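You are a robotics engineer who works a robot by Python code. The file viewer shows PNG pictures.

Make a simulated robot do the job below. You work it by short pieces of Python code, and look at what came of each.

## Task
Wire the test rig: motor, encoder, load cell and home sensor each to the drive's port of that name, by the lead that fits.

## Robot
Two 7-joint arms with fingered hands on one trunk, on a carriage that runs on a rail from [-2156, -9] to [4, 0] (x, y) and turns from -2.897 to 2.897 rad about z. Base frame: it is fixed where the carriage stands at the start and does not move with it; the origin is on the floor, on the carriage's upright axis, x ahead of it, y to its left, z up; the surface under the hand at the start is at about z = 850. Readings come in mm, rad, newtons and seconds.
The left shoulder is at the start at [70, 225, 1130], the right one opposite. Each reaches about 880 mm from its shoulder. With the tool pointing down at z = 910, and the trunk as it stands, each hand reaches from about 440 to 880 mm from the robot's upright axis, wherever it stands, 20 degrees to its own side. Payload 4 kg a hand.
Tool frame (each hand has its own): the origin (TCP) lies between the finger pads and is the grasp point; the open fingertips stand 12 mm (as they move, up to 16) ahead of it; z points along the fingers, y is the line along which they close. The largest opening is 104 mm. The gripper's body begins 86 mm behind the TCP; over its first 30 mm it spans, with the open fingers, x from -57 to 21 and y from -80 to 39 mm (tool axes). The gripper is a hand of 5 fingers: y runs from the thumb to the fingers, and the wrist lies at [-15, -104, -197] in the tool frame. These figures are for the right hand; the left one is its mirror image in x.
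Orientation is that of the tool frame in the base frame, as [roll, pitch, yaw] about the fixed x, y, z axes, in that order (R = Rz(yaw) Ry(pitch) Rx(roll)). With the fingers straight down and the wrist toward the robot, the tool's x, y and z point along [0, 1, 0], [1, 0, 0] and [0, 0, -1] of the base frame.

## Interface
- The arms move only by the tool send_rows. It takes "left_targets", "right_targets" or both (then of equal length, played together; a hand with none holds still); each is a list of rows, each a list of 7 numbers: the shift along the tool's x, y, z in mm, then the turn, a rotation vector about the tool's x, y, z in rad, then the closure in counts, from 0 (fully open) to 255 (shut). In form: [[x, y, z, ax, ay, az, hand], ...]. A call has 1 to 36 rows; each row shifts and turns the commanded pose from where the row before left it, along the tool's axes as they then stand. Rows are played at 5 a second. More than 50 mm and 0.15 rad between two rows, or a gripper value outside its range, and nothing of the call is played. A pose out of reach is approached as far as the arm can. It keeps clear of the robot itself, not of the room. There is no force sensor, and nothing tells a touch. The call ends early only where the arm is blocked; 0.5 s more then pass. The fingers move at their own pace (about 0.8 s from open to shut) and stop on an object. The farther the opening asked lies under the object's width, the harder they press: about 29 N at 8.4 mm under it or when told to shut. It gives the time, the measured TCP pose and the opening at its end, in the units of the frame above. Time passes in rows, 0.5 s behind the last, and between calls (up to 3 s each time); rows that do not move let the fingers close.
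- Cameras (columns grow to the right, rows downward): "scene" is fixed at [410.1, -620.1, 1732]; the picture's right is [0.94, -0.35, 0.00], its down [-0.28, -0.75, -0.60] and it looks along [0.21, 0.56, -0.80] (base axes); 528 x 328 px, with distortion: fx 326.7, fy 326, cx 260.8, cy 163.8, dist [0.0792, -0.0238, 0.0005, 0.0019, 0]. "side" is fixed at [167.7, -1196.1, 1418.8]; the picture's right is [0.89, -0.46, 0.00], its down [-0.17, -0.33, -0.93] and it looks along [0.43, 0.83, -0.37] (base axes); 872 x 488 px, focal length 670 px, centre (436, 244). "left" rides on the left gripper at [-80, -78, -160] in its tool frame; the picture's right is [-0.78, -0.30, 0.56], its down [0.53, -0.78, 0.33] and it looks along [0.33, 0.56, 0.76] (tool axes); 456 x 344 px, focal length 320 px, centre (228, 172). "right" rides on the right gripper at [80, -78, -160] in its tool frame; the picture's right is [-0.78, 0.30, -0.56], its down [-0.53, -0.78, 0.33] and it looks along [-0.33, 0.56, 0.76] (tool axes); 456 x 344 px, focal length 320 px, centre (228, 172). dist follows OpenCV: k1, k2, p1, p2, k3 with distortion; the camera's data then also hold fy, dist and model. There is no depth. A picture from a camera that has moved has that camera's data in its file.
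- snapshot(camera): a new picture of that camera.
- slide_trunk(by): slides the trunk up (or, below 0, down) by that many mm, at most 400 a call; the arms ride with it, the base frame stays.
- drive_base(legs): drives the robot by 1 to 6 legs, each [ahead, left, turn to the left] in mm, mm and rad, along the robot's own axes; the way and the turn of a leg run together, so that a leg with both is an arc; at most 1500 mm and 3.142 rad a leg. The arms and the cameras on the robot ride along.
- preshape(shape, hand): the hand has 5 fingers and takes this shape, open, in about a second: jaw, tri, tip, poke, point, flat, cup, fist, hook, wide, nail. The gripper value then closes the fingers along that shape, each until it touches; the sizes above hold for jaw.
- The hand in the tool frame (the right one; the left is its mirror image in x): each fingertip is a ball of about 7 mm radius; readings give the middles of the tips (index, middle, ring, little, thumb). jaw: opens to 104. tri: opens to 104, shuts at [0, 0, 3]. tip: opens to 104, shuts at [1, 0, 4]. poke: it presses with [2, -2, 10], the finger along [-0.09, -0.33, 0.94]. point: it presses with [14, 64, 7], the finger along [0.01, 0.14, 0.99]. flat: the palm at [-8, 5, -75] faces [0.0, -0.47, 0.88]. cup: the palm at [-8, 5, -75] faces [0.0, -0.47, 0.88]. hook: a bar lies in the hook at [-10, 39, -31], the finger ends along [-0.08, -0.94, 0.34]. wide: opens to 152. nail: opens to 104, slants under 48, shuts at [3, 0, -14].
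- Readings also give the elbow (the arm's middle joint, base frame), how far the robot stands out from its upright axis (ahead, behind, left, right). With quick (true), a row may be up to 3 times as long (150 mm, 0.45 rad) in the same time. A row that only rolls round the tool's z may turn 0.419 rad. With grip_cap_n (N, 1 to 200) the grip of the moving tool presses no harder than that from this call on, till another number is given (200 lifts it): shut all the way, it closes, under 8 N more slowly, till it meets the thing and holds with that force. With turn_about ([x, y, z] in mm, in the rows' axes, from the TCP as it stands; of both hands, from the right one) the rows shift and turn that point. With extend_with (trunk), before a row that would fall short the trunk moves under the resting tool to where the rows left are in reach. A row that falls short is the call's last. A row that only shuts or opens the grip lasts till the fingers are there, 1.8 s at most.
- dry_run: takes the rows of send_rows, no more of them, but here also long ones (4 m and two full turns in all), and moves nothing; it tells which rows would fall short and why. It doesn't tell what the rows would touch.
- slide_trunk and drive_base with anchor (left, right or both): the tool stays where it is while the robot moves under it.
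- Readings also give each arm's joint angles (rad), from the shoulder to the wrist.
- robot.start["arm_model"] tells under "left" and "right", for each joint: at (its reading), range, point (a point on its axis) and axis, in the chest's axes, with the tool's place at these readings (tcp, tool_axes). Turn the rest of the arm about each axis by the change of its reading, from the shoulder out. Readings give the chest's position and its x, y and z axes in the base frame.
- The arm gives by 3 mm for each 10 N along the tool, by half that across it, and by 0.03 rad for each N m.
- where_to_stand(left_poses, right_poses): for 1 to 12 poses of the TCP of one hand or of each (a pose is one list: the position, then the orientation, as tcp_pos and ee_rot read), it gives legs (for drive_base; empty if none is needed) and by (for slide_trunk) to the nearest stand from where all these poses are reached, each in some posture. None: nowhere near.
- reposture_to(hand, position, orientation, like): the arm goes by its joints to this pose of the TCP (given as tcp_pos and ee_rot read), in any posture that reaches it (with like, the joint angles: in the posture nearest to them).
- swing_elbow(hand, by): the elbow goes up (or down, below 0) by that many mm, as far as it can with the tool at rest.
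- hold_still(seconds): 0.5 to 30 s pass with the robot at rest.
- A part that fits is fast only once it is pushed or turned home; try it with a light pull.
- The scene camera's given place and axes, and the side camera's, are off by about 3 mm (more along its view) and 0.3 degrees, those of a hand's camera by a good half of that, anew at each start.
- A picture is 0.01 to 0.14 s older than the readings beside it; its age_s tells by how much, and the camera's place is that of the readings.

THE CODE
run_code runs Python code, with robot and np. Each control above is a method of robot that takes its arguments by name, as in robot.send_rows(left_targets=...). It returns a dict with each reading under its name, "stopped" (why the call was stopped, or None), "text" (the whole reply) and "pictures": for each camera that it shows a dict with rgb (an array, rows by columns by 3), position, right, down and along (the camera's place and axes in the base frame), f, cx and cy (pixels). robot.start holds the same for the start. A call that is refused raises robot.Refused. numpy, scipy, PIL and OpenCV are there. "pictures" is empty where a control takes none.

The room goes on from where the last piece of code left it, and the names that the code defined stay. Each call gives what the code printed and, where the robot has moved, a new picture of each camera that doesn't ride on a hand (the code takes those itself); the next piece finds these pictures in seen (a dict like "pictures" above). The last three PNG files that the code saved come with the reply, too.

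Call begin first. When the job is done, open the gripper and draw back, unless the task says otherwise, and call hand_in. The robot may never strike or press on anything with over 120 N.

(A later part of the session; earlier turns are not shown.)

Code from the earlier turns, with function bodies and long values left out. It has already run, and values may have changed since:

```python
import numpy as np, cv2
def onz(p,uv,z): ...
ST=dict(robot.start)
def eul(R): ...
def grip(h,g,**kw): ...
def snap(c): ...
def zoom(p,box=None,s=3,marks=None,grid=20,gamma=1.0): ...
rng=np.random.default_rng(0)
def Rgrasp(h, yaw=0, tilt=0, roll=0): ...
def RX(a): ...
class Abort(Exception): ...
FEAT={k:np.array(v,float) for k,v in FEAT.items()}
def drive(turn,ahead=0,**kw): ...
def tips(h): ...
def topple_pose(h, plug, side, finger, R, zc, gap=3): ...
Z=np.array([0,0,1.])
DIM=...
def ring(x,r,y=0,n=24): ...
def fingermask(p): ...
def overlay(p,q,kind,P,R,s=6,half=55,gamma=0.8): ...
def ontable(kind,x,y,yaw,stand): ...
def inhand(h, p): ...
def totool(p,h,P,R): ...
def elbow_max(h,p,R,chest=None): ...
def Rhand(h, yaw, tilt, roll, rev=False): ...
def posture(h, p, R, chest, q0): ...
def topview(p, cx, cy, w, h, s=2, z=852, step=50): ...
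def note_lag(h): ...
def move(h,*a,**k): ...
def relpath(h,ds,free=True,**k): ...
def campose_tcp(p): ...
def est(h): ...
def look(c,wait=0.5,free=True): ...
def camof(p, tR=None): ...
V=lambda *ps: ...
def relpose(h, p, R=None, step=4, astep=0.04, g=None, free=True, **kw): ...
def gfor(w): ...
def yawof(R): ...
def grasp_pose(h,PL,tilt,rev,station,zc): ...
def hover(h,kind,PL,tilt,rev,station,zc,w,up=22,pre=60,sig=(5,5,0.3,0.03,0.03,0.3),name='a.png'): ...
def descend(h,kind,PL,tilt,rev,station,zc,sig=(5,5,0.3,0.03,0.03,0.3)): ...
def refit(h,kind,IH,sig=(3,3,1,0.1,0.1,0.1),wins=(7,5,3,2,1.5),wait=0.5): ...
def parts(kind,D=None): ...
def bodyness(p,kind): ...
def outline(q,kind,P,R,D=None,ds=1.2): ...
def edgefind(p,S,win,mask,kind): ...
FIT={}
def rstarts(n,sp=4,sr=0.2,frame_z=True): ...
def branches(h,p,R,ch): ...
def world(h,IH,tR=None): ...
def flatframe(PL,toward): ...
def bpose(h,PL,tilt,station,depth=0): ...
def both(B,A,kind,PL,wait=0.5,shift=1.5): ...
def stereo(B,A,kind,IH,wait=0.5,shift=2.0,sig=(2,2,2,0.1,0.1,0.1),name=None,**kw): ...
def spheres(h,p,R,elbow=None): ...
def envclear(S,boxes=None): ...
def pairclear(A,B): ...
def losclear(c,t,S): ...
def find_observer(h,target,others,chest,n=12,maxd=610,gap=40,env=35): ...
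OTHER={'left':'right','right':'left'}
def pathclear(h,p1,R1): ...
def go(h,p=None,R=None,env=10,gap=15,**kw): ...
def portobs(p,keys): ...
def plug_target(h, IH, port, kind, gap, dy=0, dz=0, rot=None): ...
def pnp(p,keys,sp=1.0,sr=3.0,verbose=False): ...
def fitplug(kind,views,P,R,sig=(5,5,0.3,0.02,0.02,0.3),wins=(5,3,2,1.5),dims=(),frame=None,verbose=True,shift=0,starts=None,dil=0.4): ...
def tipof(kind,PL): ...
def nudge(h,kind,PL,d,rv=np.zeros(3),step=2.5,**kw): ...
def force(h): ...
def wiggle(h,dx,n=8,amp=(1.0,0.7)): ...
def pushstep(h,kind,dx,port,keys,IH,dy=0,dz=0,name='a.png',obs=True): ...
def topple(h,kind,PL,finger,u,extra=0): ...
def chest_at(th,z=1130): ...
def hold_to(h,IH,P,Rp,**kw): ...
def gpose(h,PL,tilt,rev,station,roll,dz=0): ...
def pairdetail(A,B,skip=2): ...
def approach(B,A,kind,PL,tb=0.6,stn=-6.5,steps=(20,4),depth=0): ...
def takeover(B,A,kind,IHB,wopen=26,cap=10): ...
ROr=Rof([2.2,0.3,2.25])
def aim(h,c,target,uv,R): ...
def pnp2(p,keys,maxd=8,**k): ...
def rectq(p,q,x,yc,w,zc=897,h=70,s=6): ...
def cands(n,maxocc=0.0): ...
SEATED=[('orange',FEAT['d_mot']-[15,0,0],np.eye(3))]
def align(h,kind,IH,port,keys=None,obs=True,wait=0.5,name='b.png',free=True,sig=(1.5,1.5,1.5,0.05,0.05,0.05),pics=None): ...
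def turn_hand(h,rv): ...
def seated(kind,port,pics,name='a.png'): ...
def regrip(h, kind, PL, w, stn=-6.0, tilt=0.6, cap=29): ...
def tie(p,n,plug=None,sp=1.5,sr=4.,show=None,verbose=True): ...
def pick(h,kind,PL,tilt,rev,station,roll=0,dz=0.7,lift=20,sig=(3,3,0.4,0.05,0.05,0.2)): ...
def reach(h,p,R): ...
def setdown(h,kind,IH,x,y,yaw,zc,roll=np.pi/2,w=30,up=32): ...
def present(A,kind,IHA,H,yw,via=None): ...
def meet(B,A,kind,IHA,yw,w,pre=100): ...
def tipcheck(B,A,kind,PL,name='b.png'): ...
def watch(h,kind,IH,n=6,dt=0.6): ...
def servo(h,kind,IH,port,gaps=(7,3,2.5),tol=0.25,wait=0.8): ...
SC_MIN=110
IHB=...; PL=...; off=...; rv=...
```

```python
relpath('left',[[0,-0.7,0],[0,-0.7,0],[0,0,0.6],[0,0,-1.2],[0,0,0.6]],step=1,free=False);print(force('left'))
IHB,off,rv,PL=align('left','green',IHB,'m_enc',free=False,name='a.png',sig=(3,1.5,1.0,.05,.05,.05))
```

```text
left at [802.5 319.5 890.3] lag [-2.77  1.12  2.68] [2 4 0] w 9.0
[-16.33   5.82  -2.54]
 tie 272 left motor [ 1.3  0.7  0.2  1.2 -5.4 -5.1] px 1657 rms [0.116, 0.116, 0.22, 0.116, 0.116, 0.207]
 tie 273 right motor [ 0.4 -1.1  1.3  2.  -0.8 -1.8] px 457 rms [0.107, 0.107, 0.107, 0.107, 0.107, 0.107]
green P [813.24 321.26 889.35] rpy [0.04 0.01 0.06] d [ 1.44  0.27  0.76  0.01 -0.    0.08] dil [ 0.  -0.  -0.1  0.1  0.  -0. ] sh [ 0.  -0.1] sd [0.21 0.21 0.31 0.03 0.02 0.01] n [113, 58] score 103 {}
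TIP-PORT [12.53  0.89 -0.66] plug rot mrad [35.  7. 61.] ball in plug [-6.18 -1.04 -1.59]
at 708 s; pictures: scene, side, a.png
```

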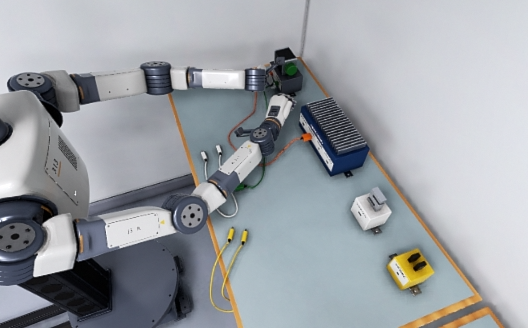

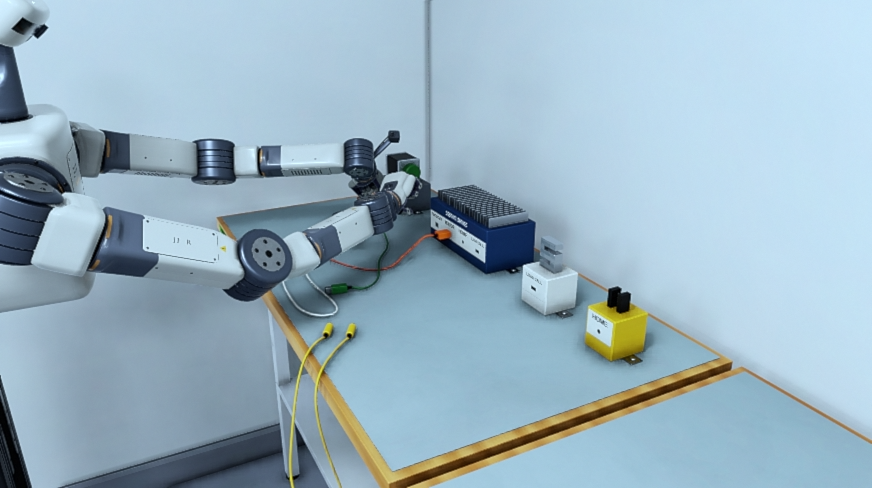

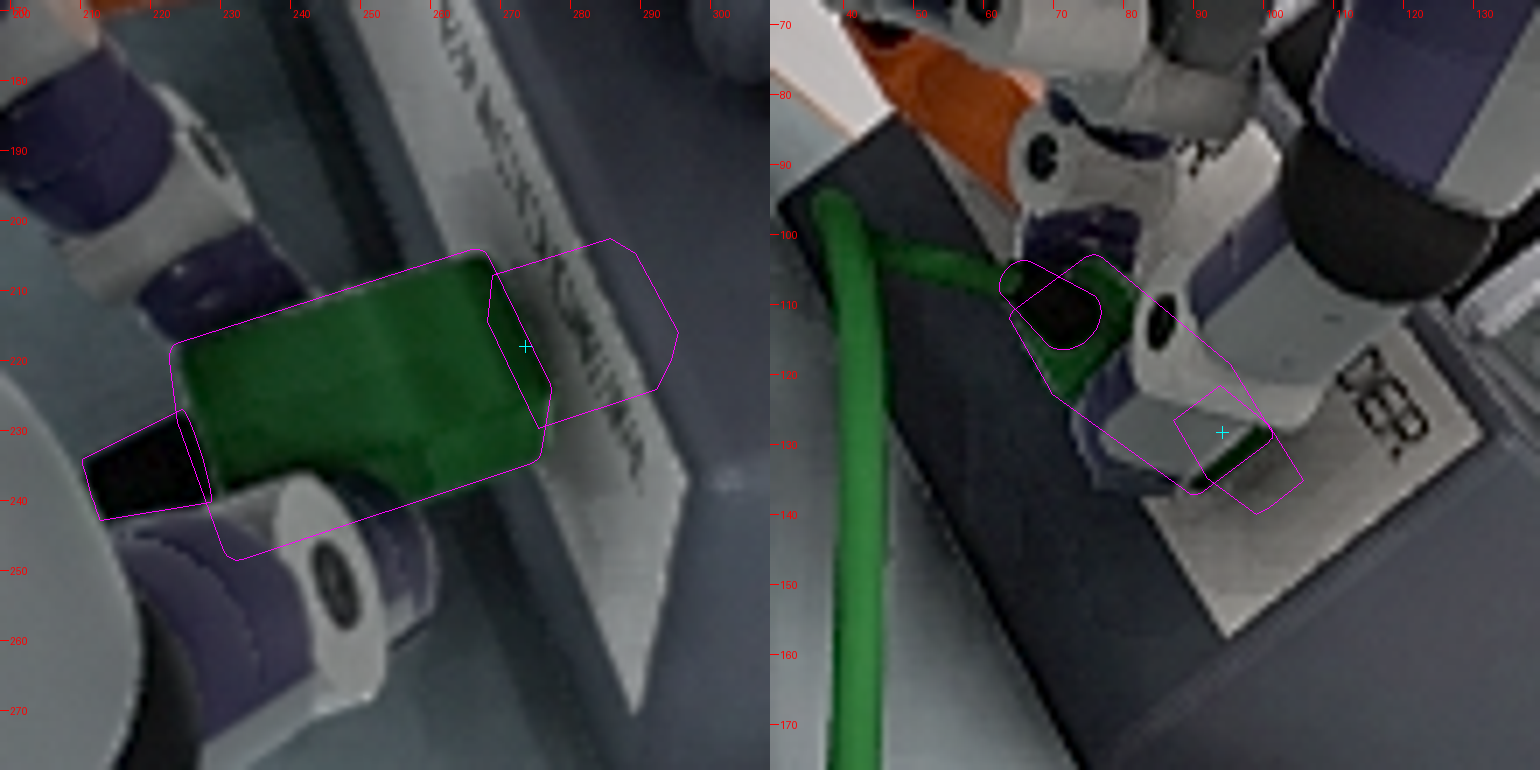

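```python
relpath('left',[[1,0.5,-0.2],[1,0,-0.2],[1,0,-0.2],[0.5,0.5,0],[0.5,-1,0],[0.3,0.5,0.5],[0.2,0,-1],[0,0,0.5]],step=2,free=False);print(force('left'))
IHB,off,rv,PL=align('left','green',IHB,'m_enc',free=False,name='a.png',sig=(3,1.5,1.0,.05,.05,.05));print('gap',FEAT['m_enc'][0]-PL[0][0]-15)
```

```text
left at [804.2 322.2 891.1] lag [-5.57  3.32  4.08] [1 5 2] w 8.9
[-30.49  21.28  -0.1 ]
 tie 274 left motor [ 1.5 -0.8 -0.2  0.6 -4.5 -5. ] px 1512 rms [0.111, 0.111, 0.228, 0.111, 0.111, 0.202]
 tie 275 right motor [ 0.4 -0.9  1.6  1.9 -1.6 -1.1] px 613 rms [0.124, 0.124, 0.124, 0.124, 0.124, 0.124]
green P [813.65 322.08 889.23] rpy [0.05 0.02 0.01] d [-1.33 -0.35 -0.55  0.02  0.02 -0.05] dil [ 0.1  0.1  0.   0.2 -0.   0.1] sh [-0.  -0.1] sd [0.2  0.2  0.31 0.03 0.02 0.01] n [119, 59] score 112 {}
TIP-PORT [12.99  0.37 -1.28] plug rot mrad [50. 23. 14.] ball in plug [-4.78 -1.01 -1.08]
gap 0.5000233470482272
at 711 s; pictures: scene, side, a.png
```

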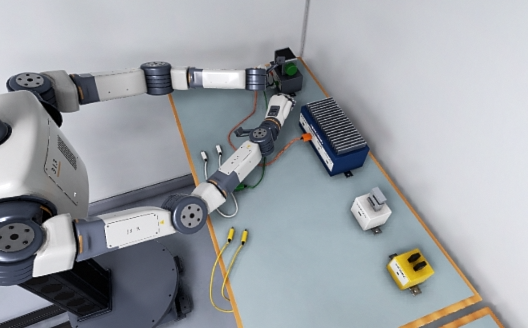

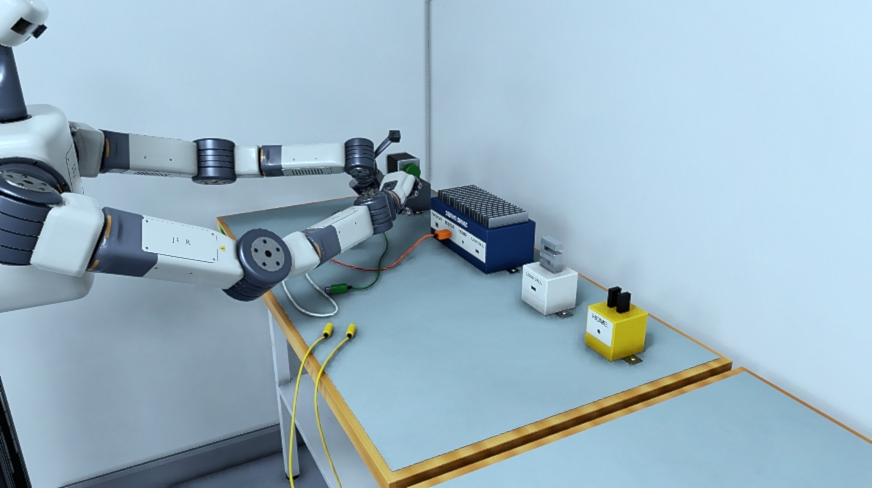

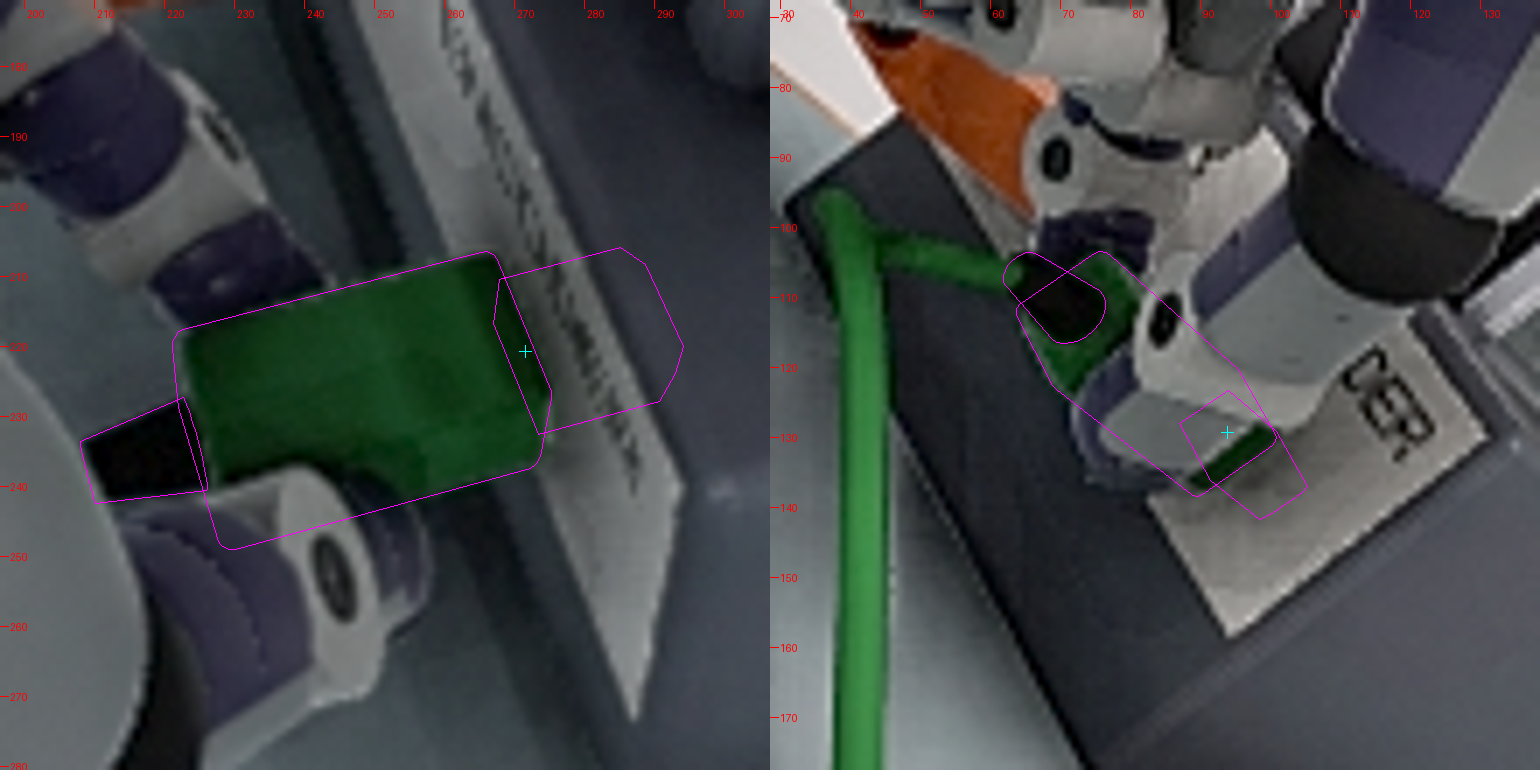

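```python
def finish(h,kind,IH,port,back,w=28,pull=2.2):
    relpath(h,[back],step=1.3,free=False);print('unloaded',force(h))
    relpath(h,[[-pull,0,0.3]],step=0.8,free=False);print('pull',force(h))
    IH,off,rv,PL=align(h,kind,IH,port,free=False,name='b.png',sig=(3,1.5,1.0,.05,.05,.05));gap=FEAT[port][0]-PL[0][0]-DIM[kind]['L']/2;print('gap under pull',round(gap,2))
    if gap>1.3: raise Abort('plug came out')
    relpath(h,[[pull+4.5,0,-1.2]],step=1.3,free=False);print('push',force(h))
    relpath(h,[[-4.5,0,0.9]],step=1.5,free=False)
    grip(h,gfor(w));relpath(h,[[-8,0,25],[-25,0,35]],step=6)
    a=look(h);b=look(OTHER[h],0);PL=seated(kind,port,[a,b]);SEATED.append((kind,FEAT[port]-[DIM[kind]['L']/2+0.3,0,0],np.eye(3)));return PL
PL=finish('left','green',IHB,'m_enc',[-7.6,1.2,1.9])
```

```text
left at [802.1 319.8 890.7] lag [-0.07 -0.28  1.78] [ 2  2 -5] w 9.0
unloaded [-2.13 -4.17 -2.75]
left at [799.8 318.9 891.4] lag [-0.17 -1.18  2.18] [ 0  2 -4] w 8.9
pull [ -1.93 -10.02  -1.4 ]
 tie 276 left motor [ 2.6  1.1 -0.4  1.8 -5.4 -5.7] px 1694 rms [0.114, 0.163, 0.223, 0.114, 0.199, 0.214]
 tie 277 right motor [ 0.9 -1.3  0.2  1.   0.7 -3.1] px 509 rms [0.107, 0.107, 0.107, 0.107, 0.107, 0.107]
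green P [813.52 321.3  889.03] rpy [0.02 0.04 0.07] d [ 2.86  0.52 -0.35 -0.03  0.02  0.06] dil [-0.1 -0.  -0.1 -0.1 -0.   0.1] sh [-0. -0.] sd [0.19 0.21 0.34 0.03 0.02 0.01] n [109, 58] score 100 {}
TIP-PORT [12.79  1.02 -2.03] plug rot mrad [21. 43. 64.] ball in plug [-7.7  -1.03 -1.  ]
gap under pull 0.63
left at [803.5 319.5 890.4] lag [-3.17 -0.58  2.38] [1 4 1] w 8.9
push [-18.76  -5.47  -4.91]
left at [802.9 321.1 891.7] lag [0.73 1.02 2.78] [-1  3 -2] w 8.8
left width 33.7 tips [[0.3, 23.5, 4.3], [7.9, -4.3, -49.6], [24.6, -7.1, -56.5], [37.1, -7.5, -63.4], [0.2, -23.6, 2.0]]
left at [770.2 319.7 950.5] lag [ 1.03 -0.38  1.58] [ 1  3 -2] w 33.7
 tie 278 left motor [ 0.4 -0.4 -0.2  2.1 -2.4 -5.7] px 1531 rms [0.07]
 tie 279 right motor [ 0.3  0.5  0.4  1.8  2.2 -8.1] px 2219 rms [0.079, 0.079]
green P [813.9  321.87 889.89] rpy [0.01 0.   0.02] d [ 0.05 -0.25  0.04  0.02  0.    0.02] dil [-0.2  0.1 -0.1  0.1 -0.   0.1] sh [ 0.1 -0.1] sd [0.18 0.14 0.24 0.02 0.01 0.01] n [125, 94] score 163 {}
GAP to face 0.25
at 722 s; pictures: scene, side, b.png, a.png
```

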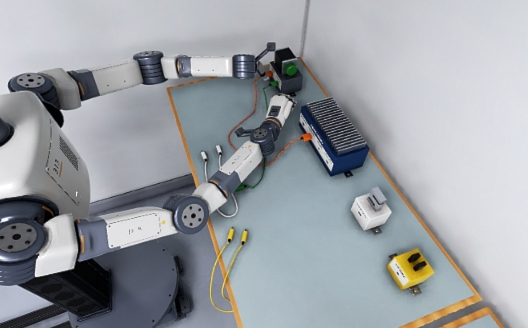

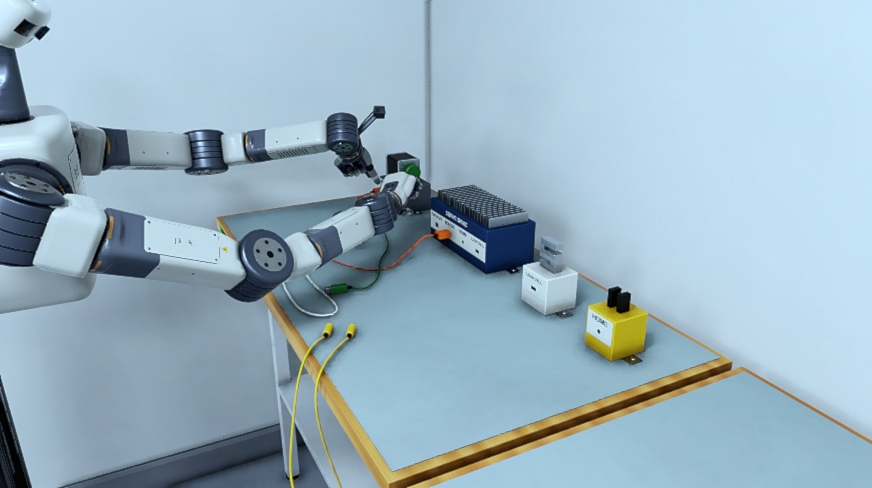

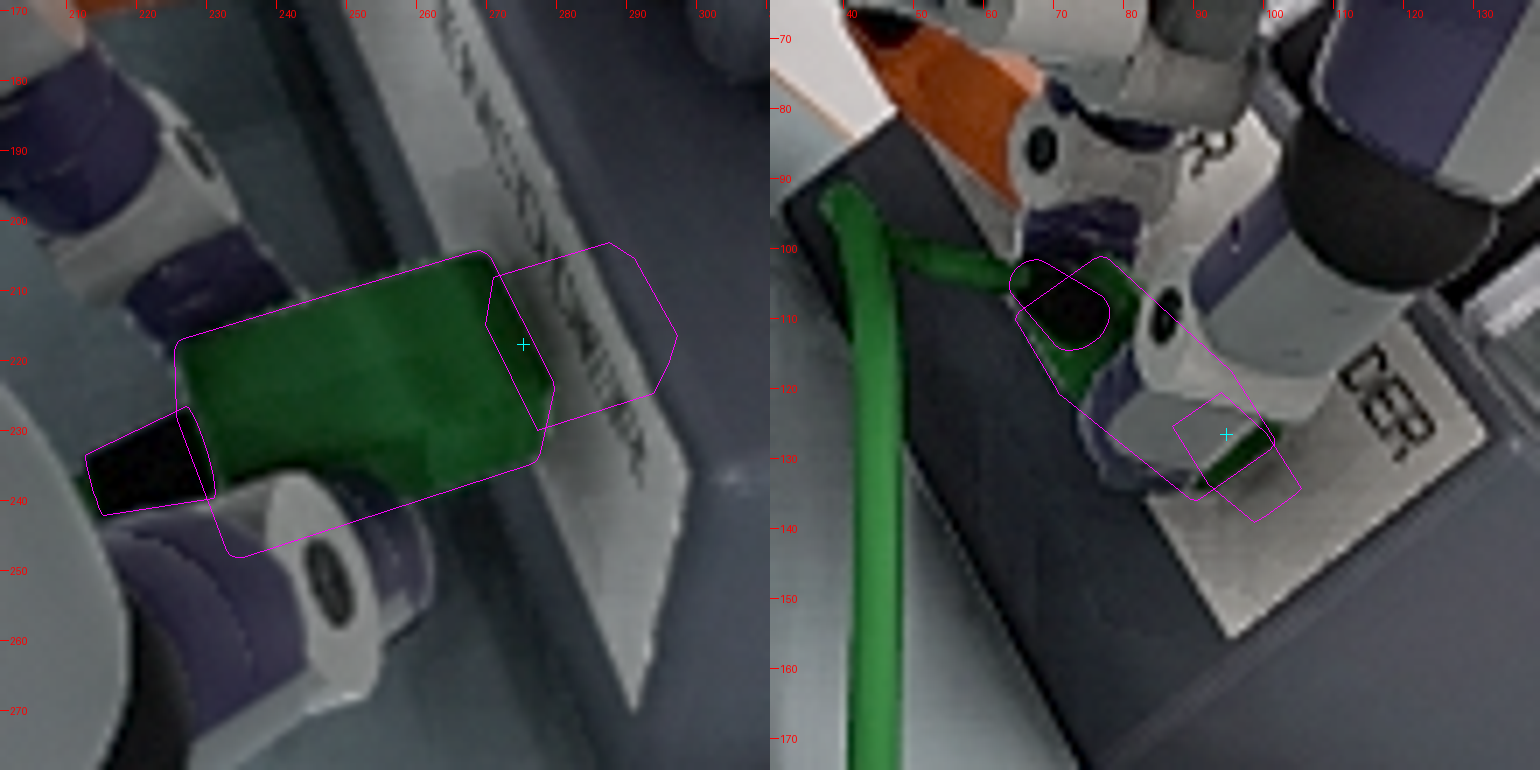

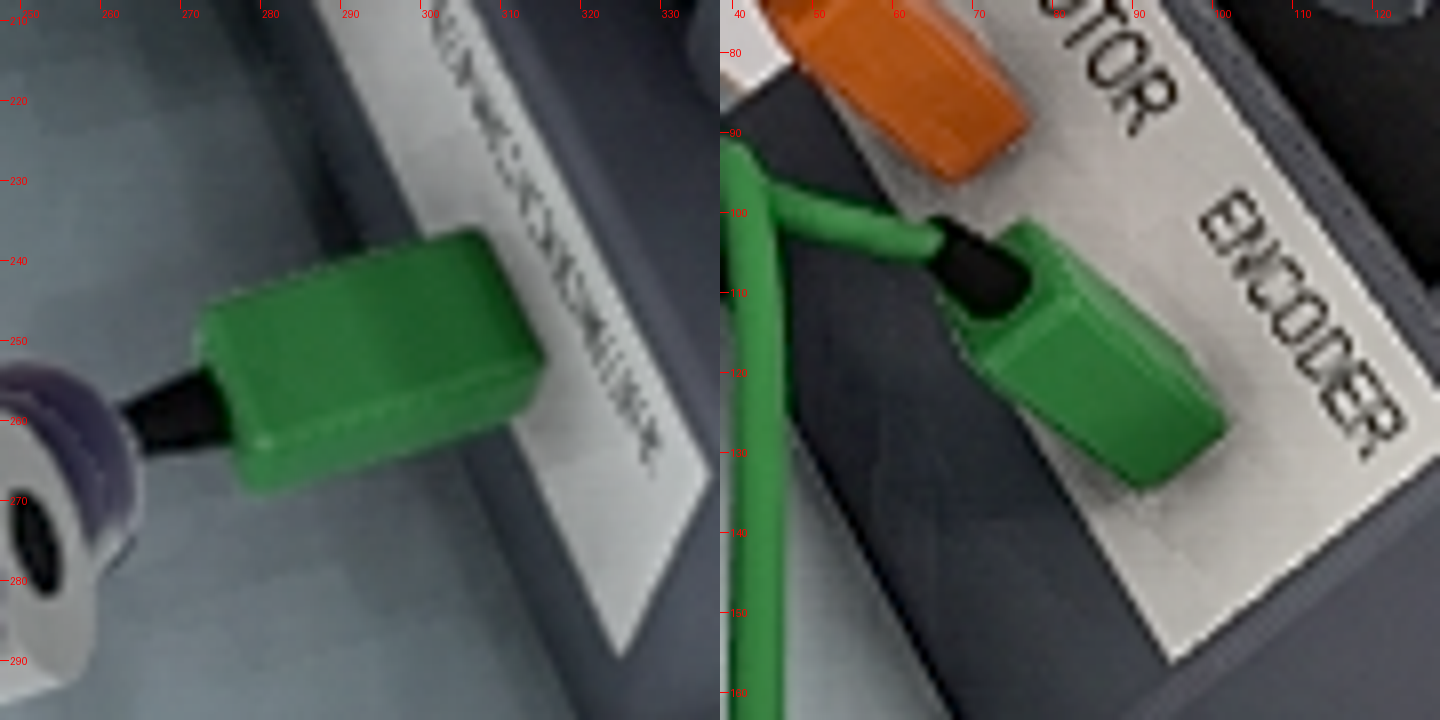

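```python
go('right',[745,90,1015],ROr,step=20)
go('right',[600,-200,1060],Rgrasp('right',1.7,0.3,0));print(np.round(ST['right_joint angles'],2))
go('left',[660,400,1020],Rgrasp('left',-0.3,0.4))
go('right',[560,-130,1000],Rgrasp('right',1.7,0.1,0))
a=look('right');zoom(a,s=2).save('b.png')
go('right',[600,-380,1080],Rgrasp('right',1.5,0.3,0))
topview(snap('scene'),640,-40,1100,500,s=1.6).save('a.png')
```

```text
right at [ 744.9   90.5 1014.8] err [-0.1  0.5 -0.2] [ 1  1 -5] w 25.9 elb [389.9, -305.9, 1110.6]
right at [ 602.6 -200.9 1060.1] err [ 2.6 -0.9  0.1] [-2 -2  2] w 25.9 elb [245.4, -467.5, 1283.6]
[ 2.29  0.79 -2.24  1.7   1.89 -0.72  0.7 ]
left at [ 655.7  398.  1022.4] err [-4.3 -2.   2.4] [ 0 -6 -3] w 33.7 elb [285.9, 485.8, 1078.4]
right at [ 557.2 -133.3 1001.6] err [-2.8 -3.3  1.6] [3 2 1] w 25.9 elb [283.4, -433.5, 1280.9]
right at [ 602.1 -376.7 1079. ] err [ 2.1  3.3 -1. ] [-2  4  2] w 25.9 elb [188.0, -524.9, 1227.3]
at 733 s; pictures: scene, side, b.png, a.png
```

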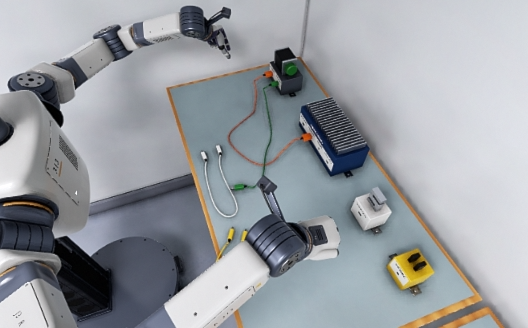

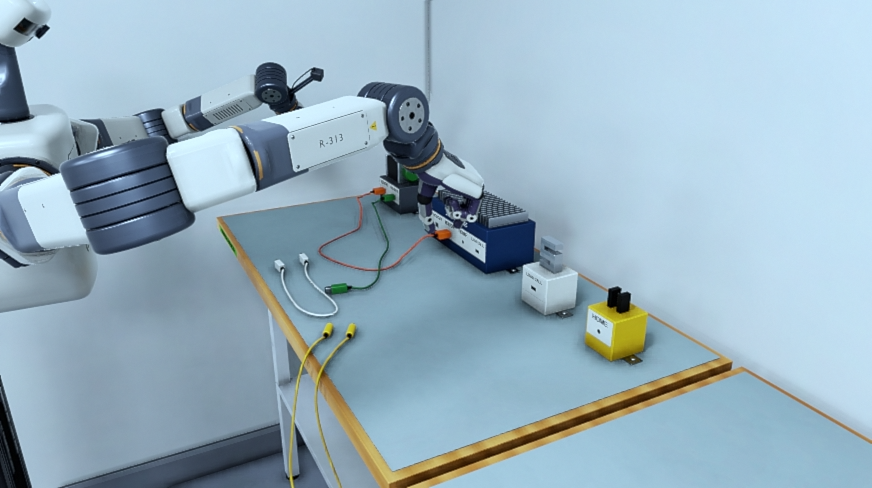

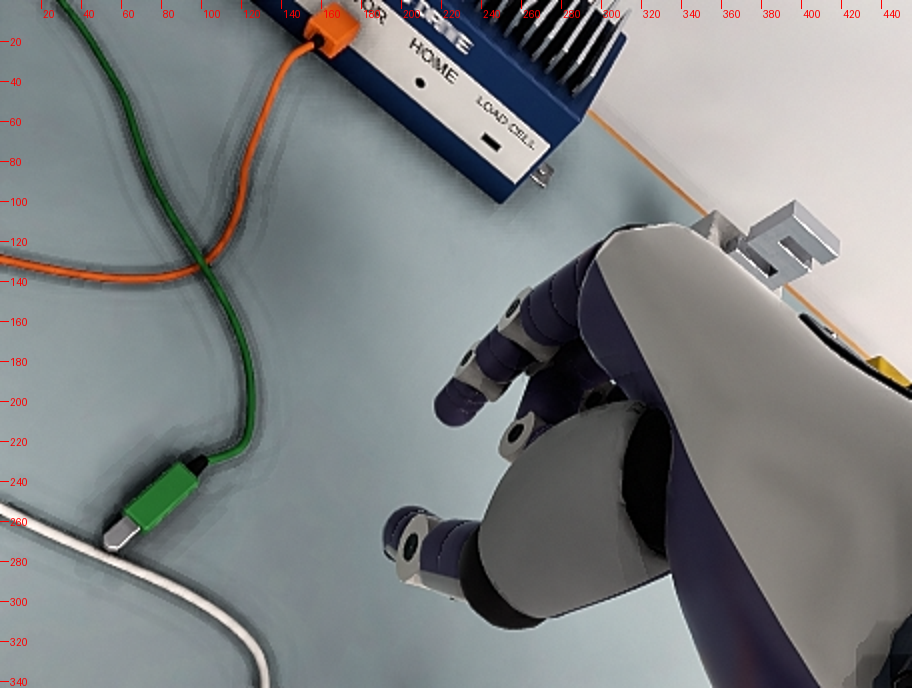

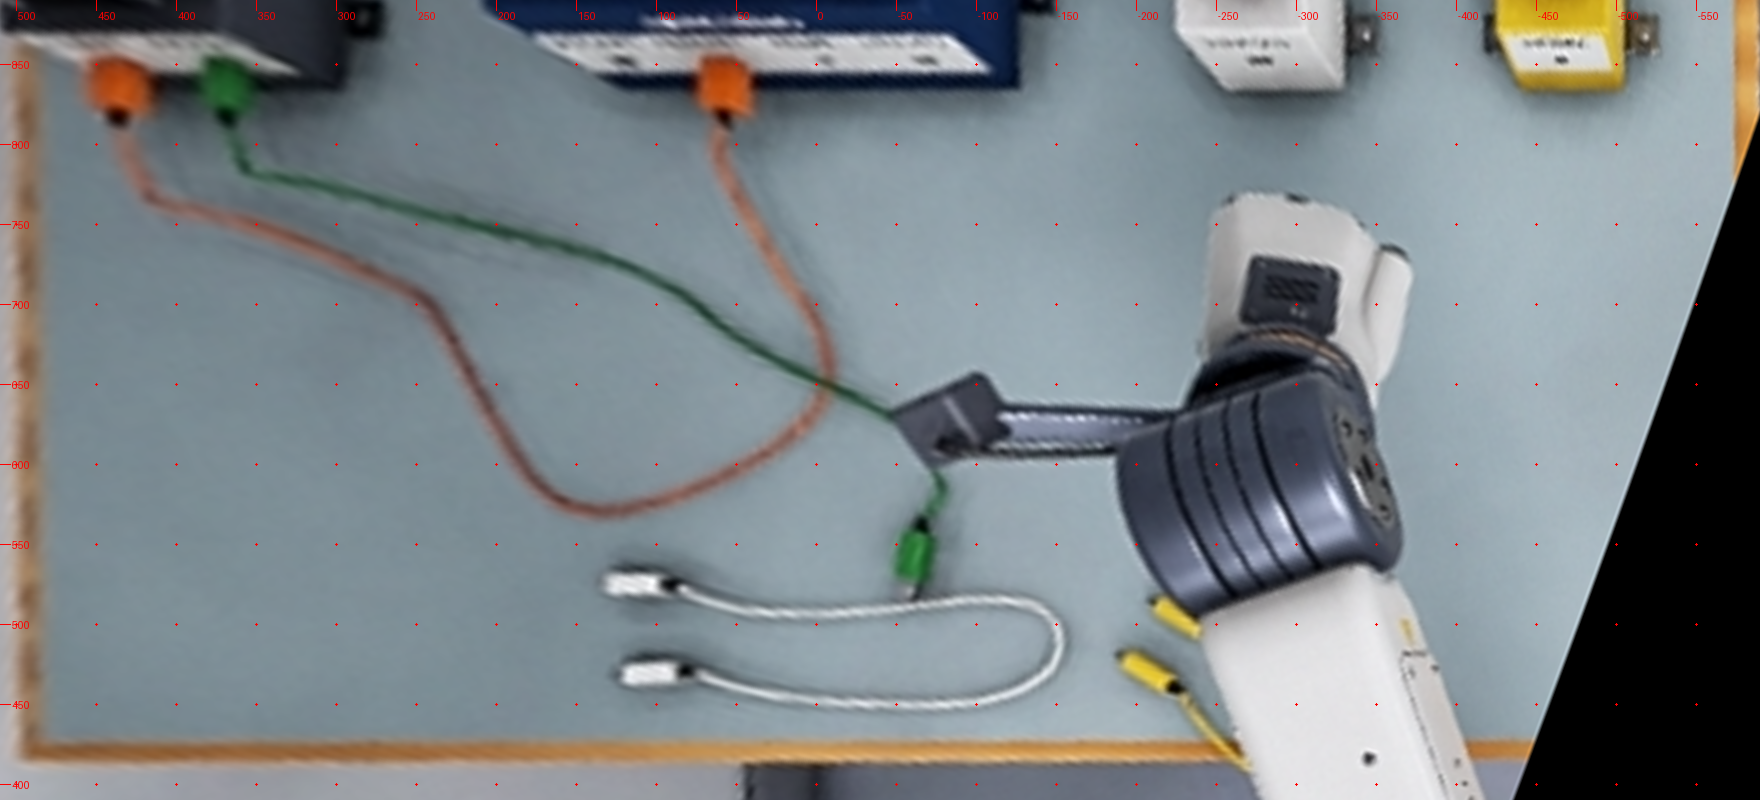

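```python
c=onz(camof(a),(83,247),858);print(c)
G1=fitplug('green',V(a),*ontable('green',c[0],c[1],2.95,True),sig=(6,6,0.4,0.1,0.1,0.3),wins=(7,5,3,2,1.5),starts=rstarts(4,sr=0.1))
_=fitplug('green',V(a),*ontable('green',c[0],c[1],2.95,False),sig=(6,6,0.4,0.1,0.1,0.3),wins=(7,5,3,2,1.5),starts=rstarts(4,sr=0.1))
overlay(a,camof(a),'green',*G1,half=50,s=8).save('a.png')
for th in (-0.05,0.3,0.55):
  for roll in (0,):
    p,R=gpose('right',G1,0.43,True,6.5,roll);print(th,roll,elbow_max('right',p,R,chest_at(th))[1].round());branches('right',p,R,chest_at(th))
```

```text
[537.46 -71.27 858.  ]
green P [535.34 -70.07 857.89] rpy [1.58 0.02 2.95] d [-2.12  1.2  -0.01 -0.02 -0.02  0.  ] dil [ 0.1 -0.2  0. ] sh [] sd [0.23 0.09 0.4  0.03 0.05 0.01] n [127] score 113 {}
green P [536.2  -70.11 856.92] rpy [-0.06  0.01  2.95] d [-1.26  1.16 -0.03  0.06 -0.02  0.  ] dil [-0.3 -0.  -0.1] sh [] sd [0.28 0.11 0.4  0.04 0.07 0.01] n [112] score 88 {}
-0.05 0 493.0
    1 (0.05, array([ 1.59,  0.07, -1.88,  1.58, -1.87,  1.96,  0.21]), array([ 398.4 , -249.59, 1130.49]))
    1 (0.17, array([ 1.69,  0.03, -2.  ,  1.58, -1.75,  1.84,  0.24]), array([ 397.28, -236.89, 1163.88]))
    1 (0.23, array([ 1.75,  0.  , -2.06,  1.58, -1.69,  1.78,  0.25]), array([ 395.32, -228.61, 1180.45]))
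    -1 (0.11, array([ 1.76, -0.01, -2.08,  1.58,  1.47, -1.76, -2.89]), array([ 394.51, -225.14, 1185.51]))
0.3 0 414.0
    1 (0.05, array([ 1.65,  0.51, -1.97,  1.91, -1.77,  1.96,  0.45]), array([ 469.09, -248.38, 1147.22]))
    1 (0.06, array([ 1.66,  0.51, -1.97,  1.91, -1.76,  1.95,  0.45]), array([ 469.13, -247.42, 1149.32]))
    1 (0.07, array([ 1.67,  0.51, -1.98,  1.91, -1.76,  1.94,  0.46]), array([ 469.07, -246.92, 1151.61]))
    1 (0.07, array([ 2.06,  0.21, -2.49,  1.91, -1.42,  1.45,  0.47]), array([ 440.5 , -161.66, 1273.33]))
    -1 (0.08, array([ 1.68,  0.5 , -2.  ,  1.91,  1.4 , -1.93, -2.68]), array([ 469.08, -244.89, 1155.89]))
    -1 (0.11, array([ 1.71,  0.49, -2.04,  1.91,  1.42, -1.89, -2.68]), array([ 468.81, -240.73, 1165.43]))
0.55 0 357.0
    1 (0.07, array([ 1.73,  0.85, -2.08,  2.12, -1.74,  1.94,  0.58]), array([ 506.05, -239.79, 1157.39]))
    1 (0.08, array([ 1.74,  0.84, -2.1 ,  2.12, -1.74,  1.93,  0.58]), array([ 506.13, -238.41, 1160.57]))
    1 (0.09, array([ 1.75,  0.84, -2.11,  2.12, -1.73,  1.92,  0.59]), array([ 506.17, -237.  , 1163.72]))
    1 (0.09, array([ 1.75,  0.84, -2.12,  2.12, -1.73,  1.92,  0.59]), array([ 506.17, -236.85, 1164.05]))
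    -1 (0.12, array([ 1.79,  0.82, -2.17,  2.12,  1.43, -1.88, -2.55]), array([ 506.14, -232.34, 1173.55]))
    -1 (0.05, array([-1.08,  2.52,  0.63,  2.12,  1.58, -1.59, -2.53]), array([ 495.28, -183.48, 1248.58]))
at 733 s; pictures: a.png
```

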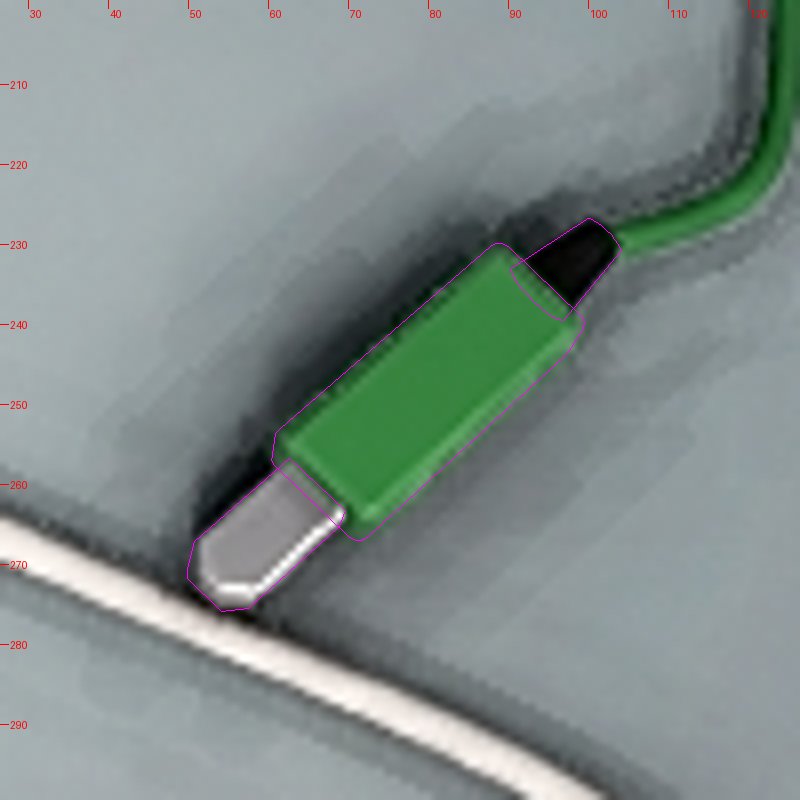

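```python
drive(0.55-ST['robot x, y, heading'][2],anchor='both');print(np.round(ST['right_joint angles'],2))
p,R=gpose('right',G1,0.0,False,0,0)
go('right',[570,-150,1000],Rgrasp('right',2.3,0.1),g=gfor(30));print(np.round(ST['right_joint angles'],2))
go('right',p+Z*80,R);go('right',p+Z*30,R,step=15);print(np.round(ST['right_joint angles'],2))
a=look('right');G1=fitplug('green',V(a),*G1,sig=(6,6,0.4,0.05,0.05,0.3),wins=(7,5,3,2,1.5),starts=rstarts(4,sr=0.1))
overlay(a,camof(a),'green',*G1,half=70).save('b.png')
print(reach('right',[575,-70,880],Rhand('right',3.8,0,0)))
IHA=pick('right','green',G1,0.0,False,0,dz=0.4)
```

```text
base [-0.1, -0.2, 0.541] chest [-0.6, 0.1, 1118.2] L [659.5, 395.0, 1020.9] [242.9, 395.0, 1105.8] R [602.1, -380.8, 1079.5] [286.1, -463.9, 1016.7]
[ 2.57  1.98 -1.64  1.76  1.33 -1.77  0.39]
right at [ 564.5 -147.6  999. ] err [-5.5  2.4 -1. ] [-2  3 -2] w 28.2 elb [313.2, -460.0, 1066.6]
[ 2.44  1.84 -2.07  2.14  1.56 -1.33  0.21]
right at [540.3 -71.  941.6] err [ 4.83 -1.61  0.21] [ 1 -5  0] w 28.2 elb [356.0, -442.2, 1118.6]
right at [533.1 -69.9 893.3] err [-2.37 -0.51  1.91] [6 4 5] w 28.2 elb [355.9, -443.5, 1115.6]
[ 2.21  1.62 -2.31  2.12  1.75 -0.9  -0.43]
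green P [534.98 -70.72 857.86] rpy [1.57 0.01 2.95] d [-0.37 -0.64 -0.03  0.02  0.01 -0.  ] dil [-0.2 -0.1 -0. ] sh [] sd [0.26 0.15 0.4  0.03 0.03 0.01] n [128] score 97 {}
ok
right at [536.7 -69.7 881.1] dlag [1.59 0.33 1.34] [-5 -3 -1] w 28.2
green P [534.97 -70.11 857.85] rpy [ 1.57 -0.01  2.96] d [-0.    0.6  -0.01  0.    0.02  0.01] dil [-0.1 -0.   0. ] sh [] sd [0.24 0.15 0.39 0.02 0.02 0.01] n [159] score 120 {}
right at [537.2 -68.1 862.8] dlag [ 2.1   1.32 -1.95] [ 1 -4 -1] w 28.2
green P [535.45 -71.02 857.86] rpy [ 1.58 -0.02  2.96] d [ 0.48 -0.91  0.01 -0.01  0.01 -0.  ] dil [ 0.1 -0.1  0.1] sh [] sd [0.26 0.16 0.39 0.02 0.02 0.01] n [163] score 124 {}
right at [537.2 -69.4 862.5] dlag [1.62 0.94 0.74] [ 5 -5  3] w 32.2
green P [535.5  -70.61 857.84] rpy [ 1.58 -0.02  2.96] d [ 0.05  0.42 -0.02 -0.    0.   -0.  ] dil [-0.  -0.1  0. ] sh [] sd [0.26 0.16 0.39 0.02 0.02 0.01] n [165] score 130 {}
ball in plug [-0.18  0.61 -0.37] tips z [858.18 858.62]
right width 1.8 tips [[0.1, 12.5, 6.0], [-8.0, -3.7, -46.6], [-25.4, -7.3, -55.9], [-36.5, -8.2, -62.0], [0.3, -14.2, 3.8]]
right at [537.3 -71.7 881.2] lag [ 0.38 -1.59  1.5 ] [-2  0  0] w 6.7
green P [-0.48 -0.85  3.81] rpy [-1.37  0.25  0.01] d [-0.67 -0.51 -0.3   0.18  0.23 -0.02] dil [ 0.3 -0.1  0. ] sh [] sd [0.76 0.72 1.49 0.05 0.02 0.02] n [76] score 35 {}
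held [536.41 -71.37 878.09] [ 1.77 -0.25  2.95] w 6.9 ball in plug [0.54 0.21 0.11]
at 751 s; pictures: scene, side, b.png, a.png
```

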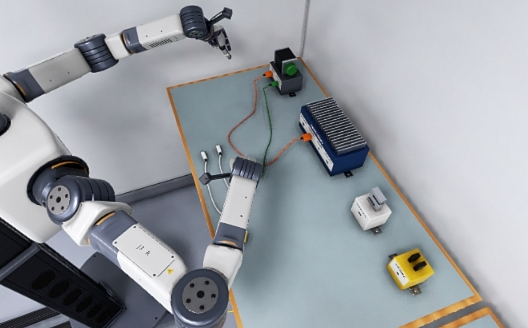

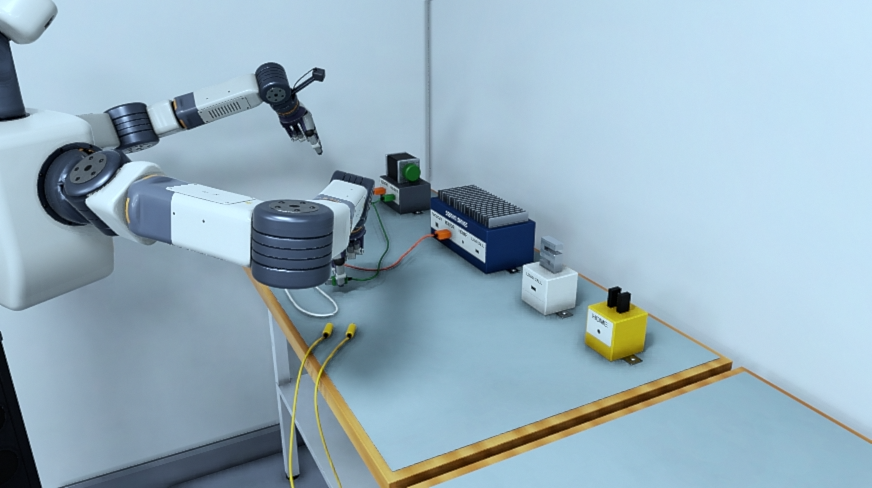

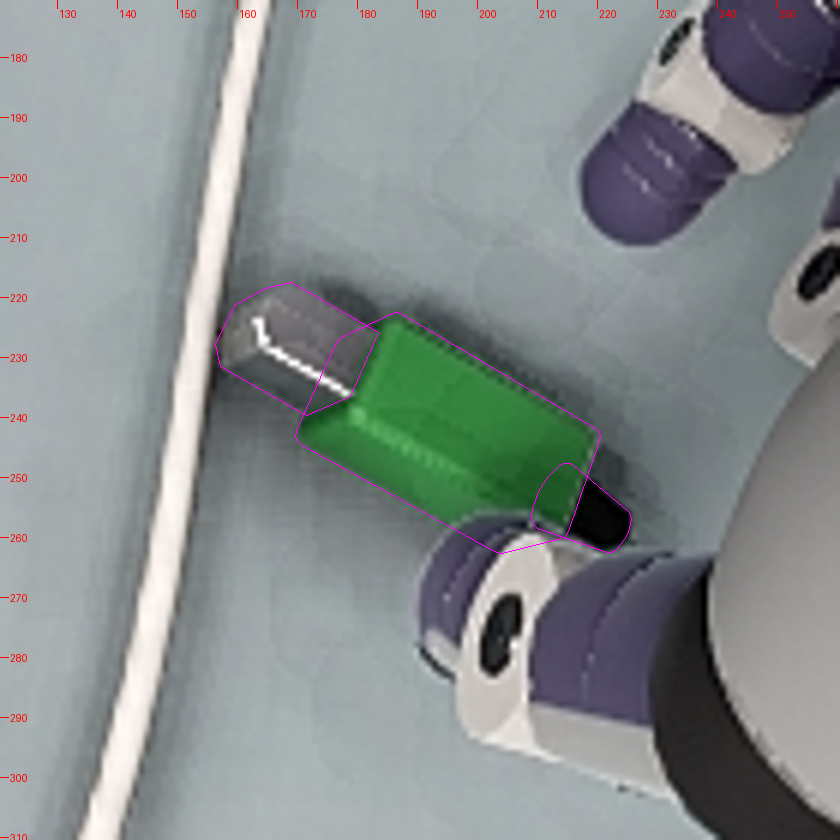

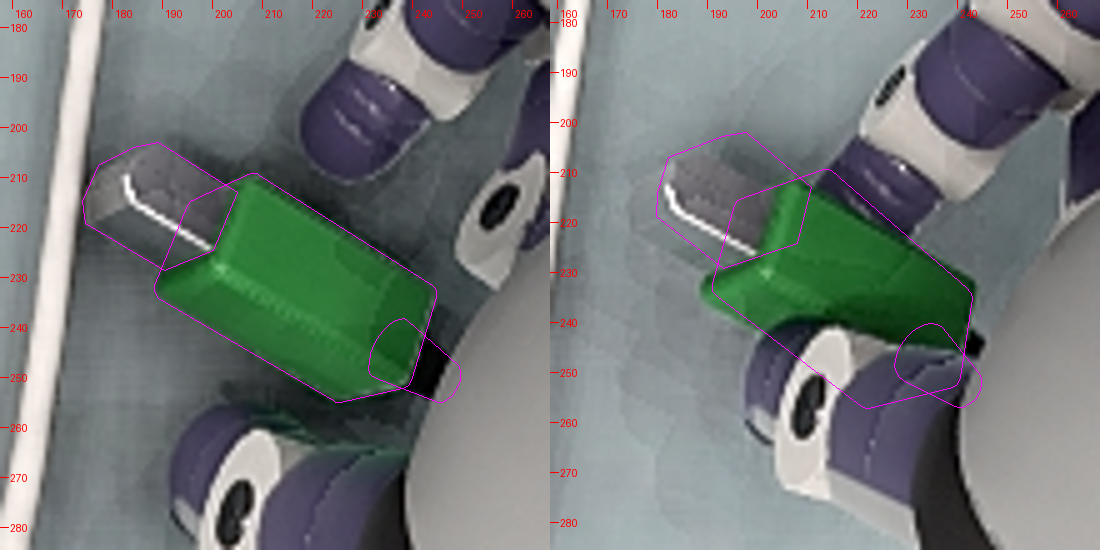

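```python
def refit(h,kind,IH,sig=(3,3,1,0.1,0.1,0.1),wins=(7,5,3,2,1.5),wait=0.5):
    a=look(h,wait,free=False);q=inhand(h,a);out=[]
    for w,st in ((wins,None),((3,2,1.5),None),((5,3,2,1.5),[np.r_[rng.normal(0,1,3),rng.normal(0,0.08,3)] for i in range(5)])):
        I2=fitplug(kind,[(a,q)],*IH,sig=sig,wins=w,starts=st,verbose=False);out.append((FIT['score'],I2,dict(FIT)))
    s,I2,F=max(out,key=lambda o:o[0]);FIT.update(F);print('refit',I2[0],eul(I2[1]),'scores',[round(o[0]) for o in out])
    return I2,overlay(a,q,kind,*I2,s=5,half=55)
IHA=(IHA[0],Rhand('right',0,0,0).T@RX(np.pi/2))
IHA,im=refit('right','green',IHA,sig=(2,2,2,0.15,0.15,0.15));im.save('c.png')
go('right',[572,-72,881],Rhand('right',3.82,0,0),step=12,env=0);print(np.round(ST['right_joint angles'],2))
G1=setdown('right','green',IHA,572,-72,3.8,8.6)
```

```text
refit [-0.06 -0.67  4.57] [-1.56  0.06 -0.06] scores [29, 76, 76]
right at [571.5 -69.5 882.8] err [-0.5  2.5  1.8] [4 2 3] w 6.9 elb [439.2, -376.7, 1153.2]
[ 1.93  1.27 -2.15  1.66  2.33 -1.26 -1.55]
refit [ 0.29 -0.53  5.29] [-1.57  0.05  0.02] scores [70, 70, 80]
right at [572.2 -72.6 862.6] dlag [ 0.3  -1.17 -1.29] [ 0  1 -1] w 5.7
tips z [858.35 859.14]
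right width 30.5 tips [[1.3, 22.4, 4.7], [-8.8, -4.1, -48.4], [-24.4, -8.1, -55.7], [-36.2, -8.4, -62.6], [0.1, -24.1, 3.5]]
right at [571.7 -72.7 896.9] lag [-0.38  0.77  2.34] [ 4 -1  1] w 30.5
green P [573.22 -74.3  857.98] rpy [ 1.51 -0.16 -2.48] d [ 1.22 -2.3   0.08 -0.05  0.16  0.  ] dil [0.1 0.2 0.1] sh [] sd [0.19 0.4  0.69 0.02 0.03 0.01] n [126] score 100 {}
at 760 s; pictures: scene, side, c.png, b.png
```

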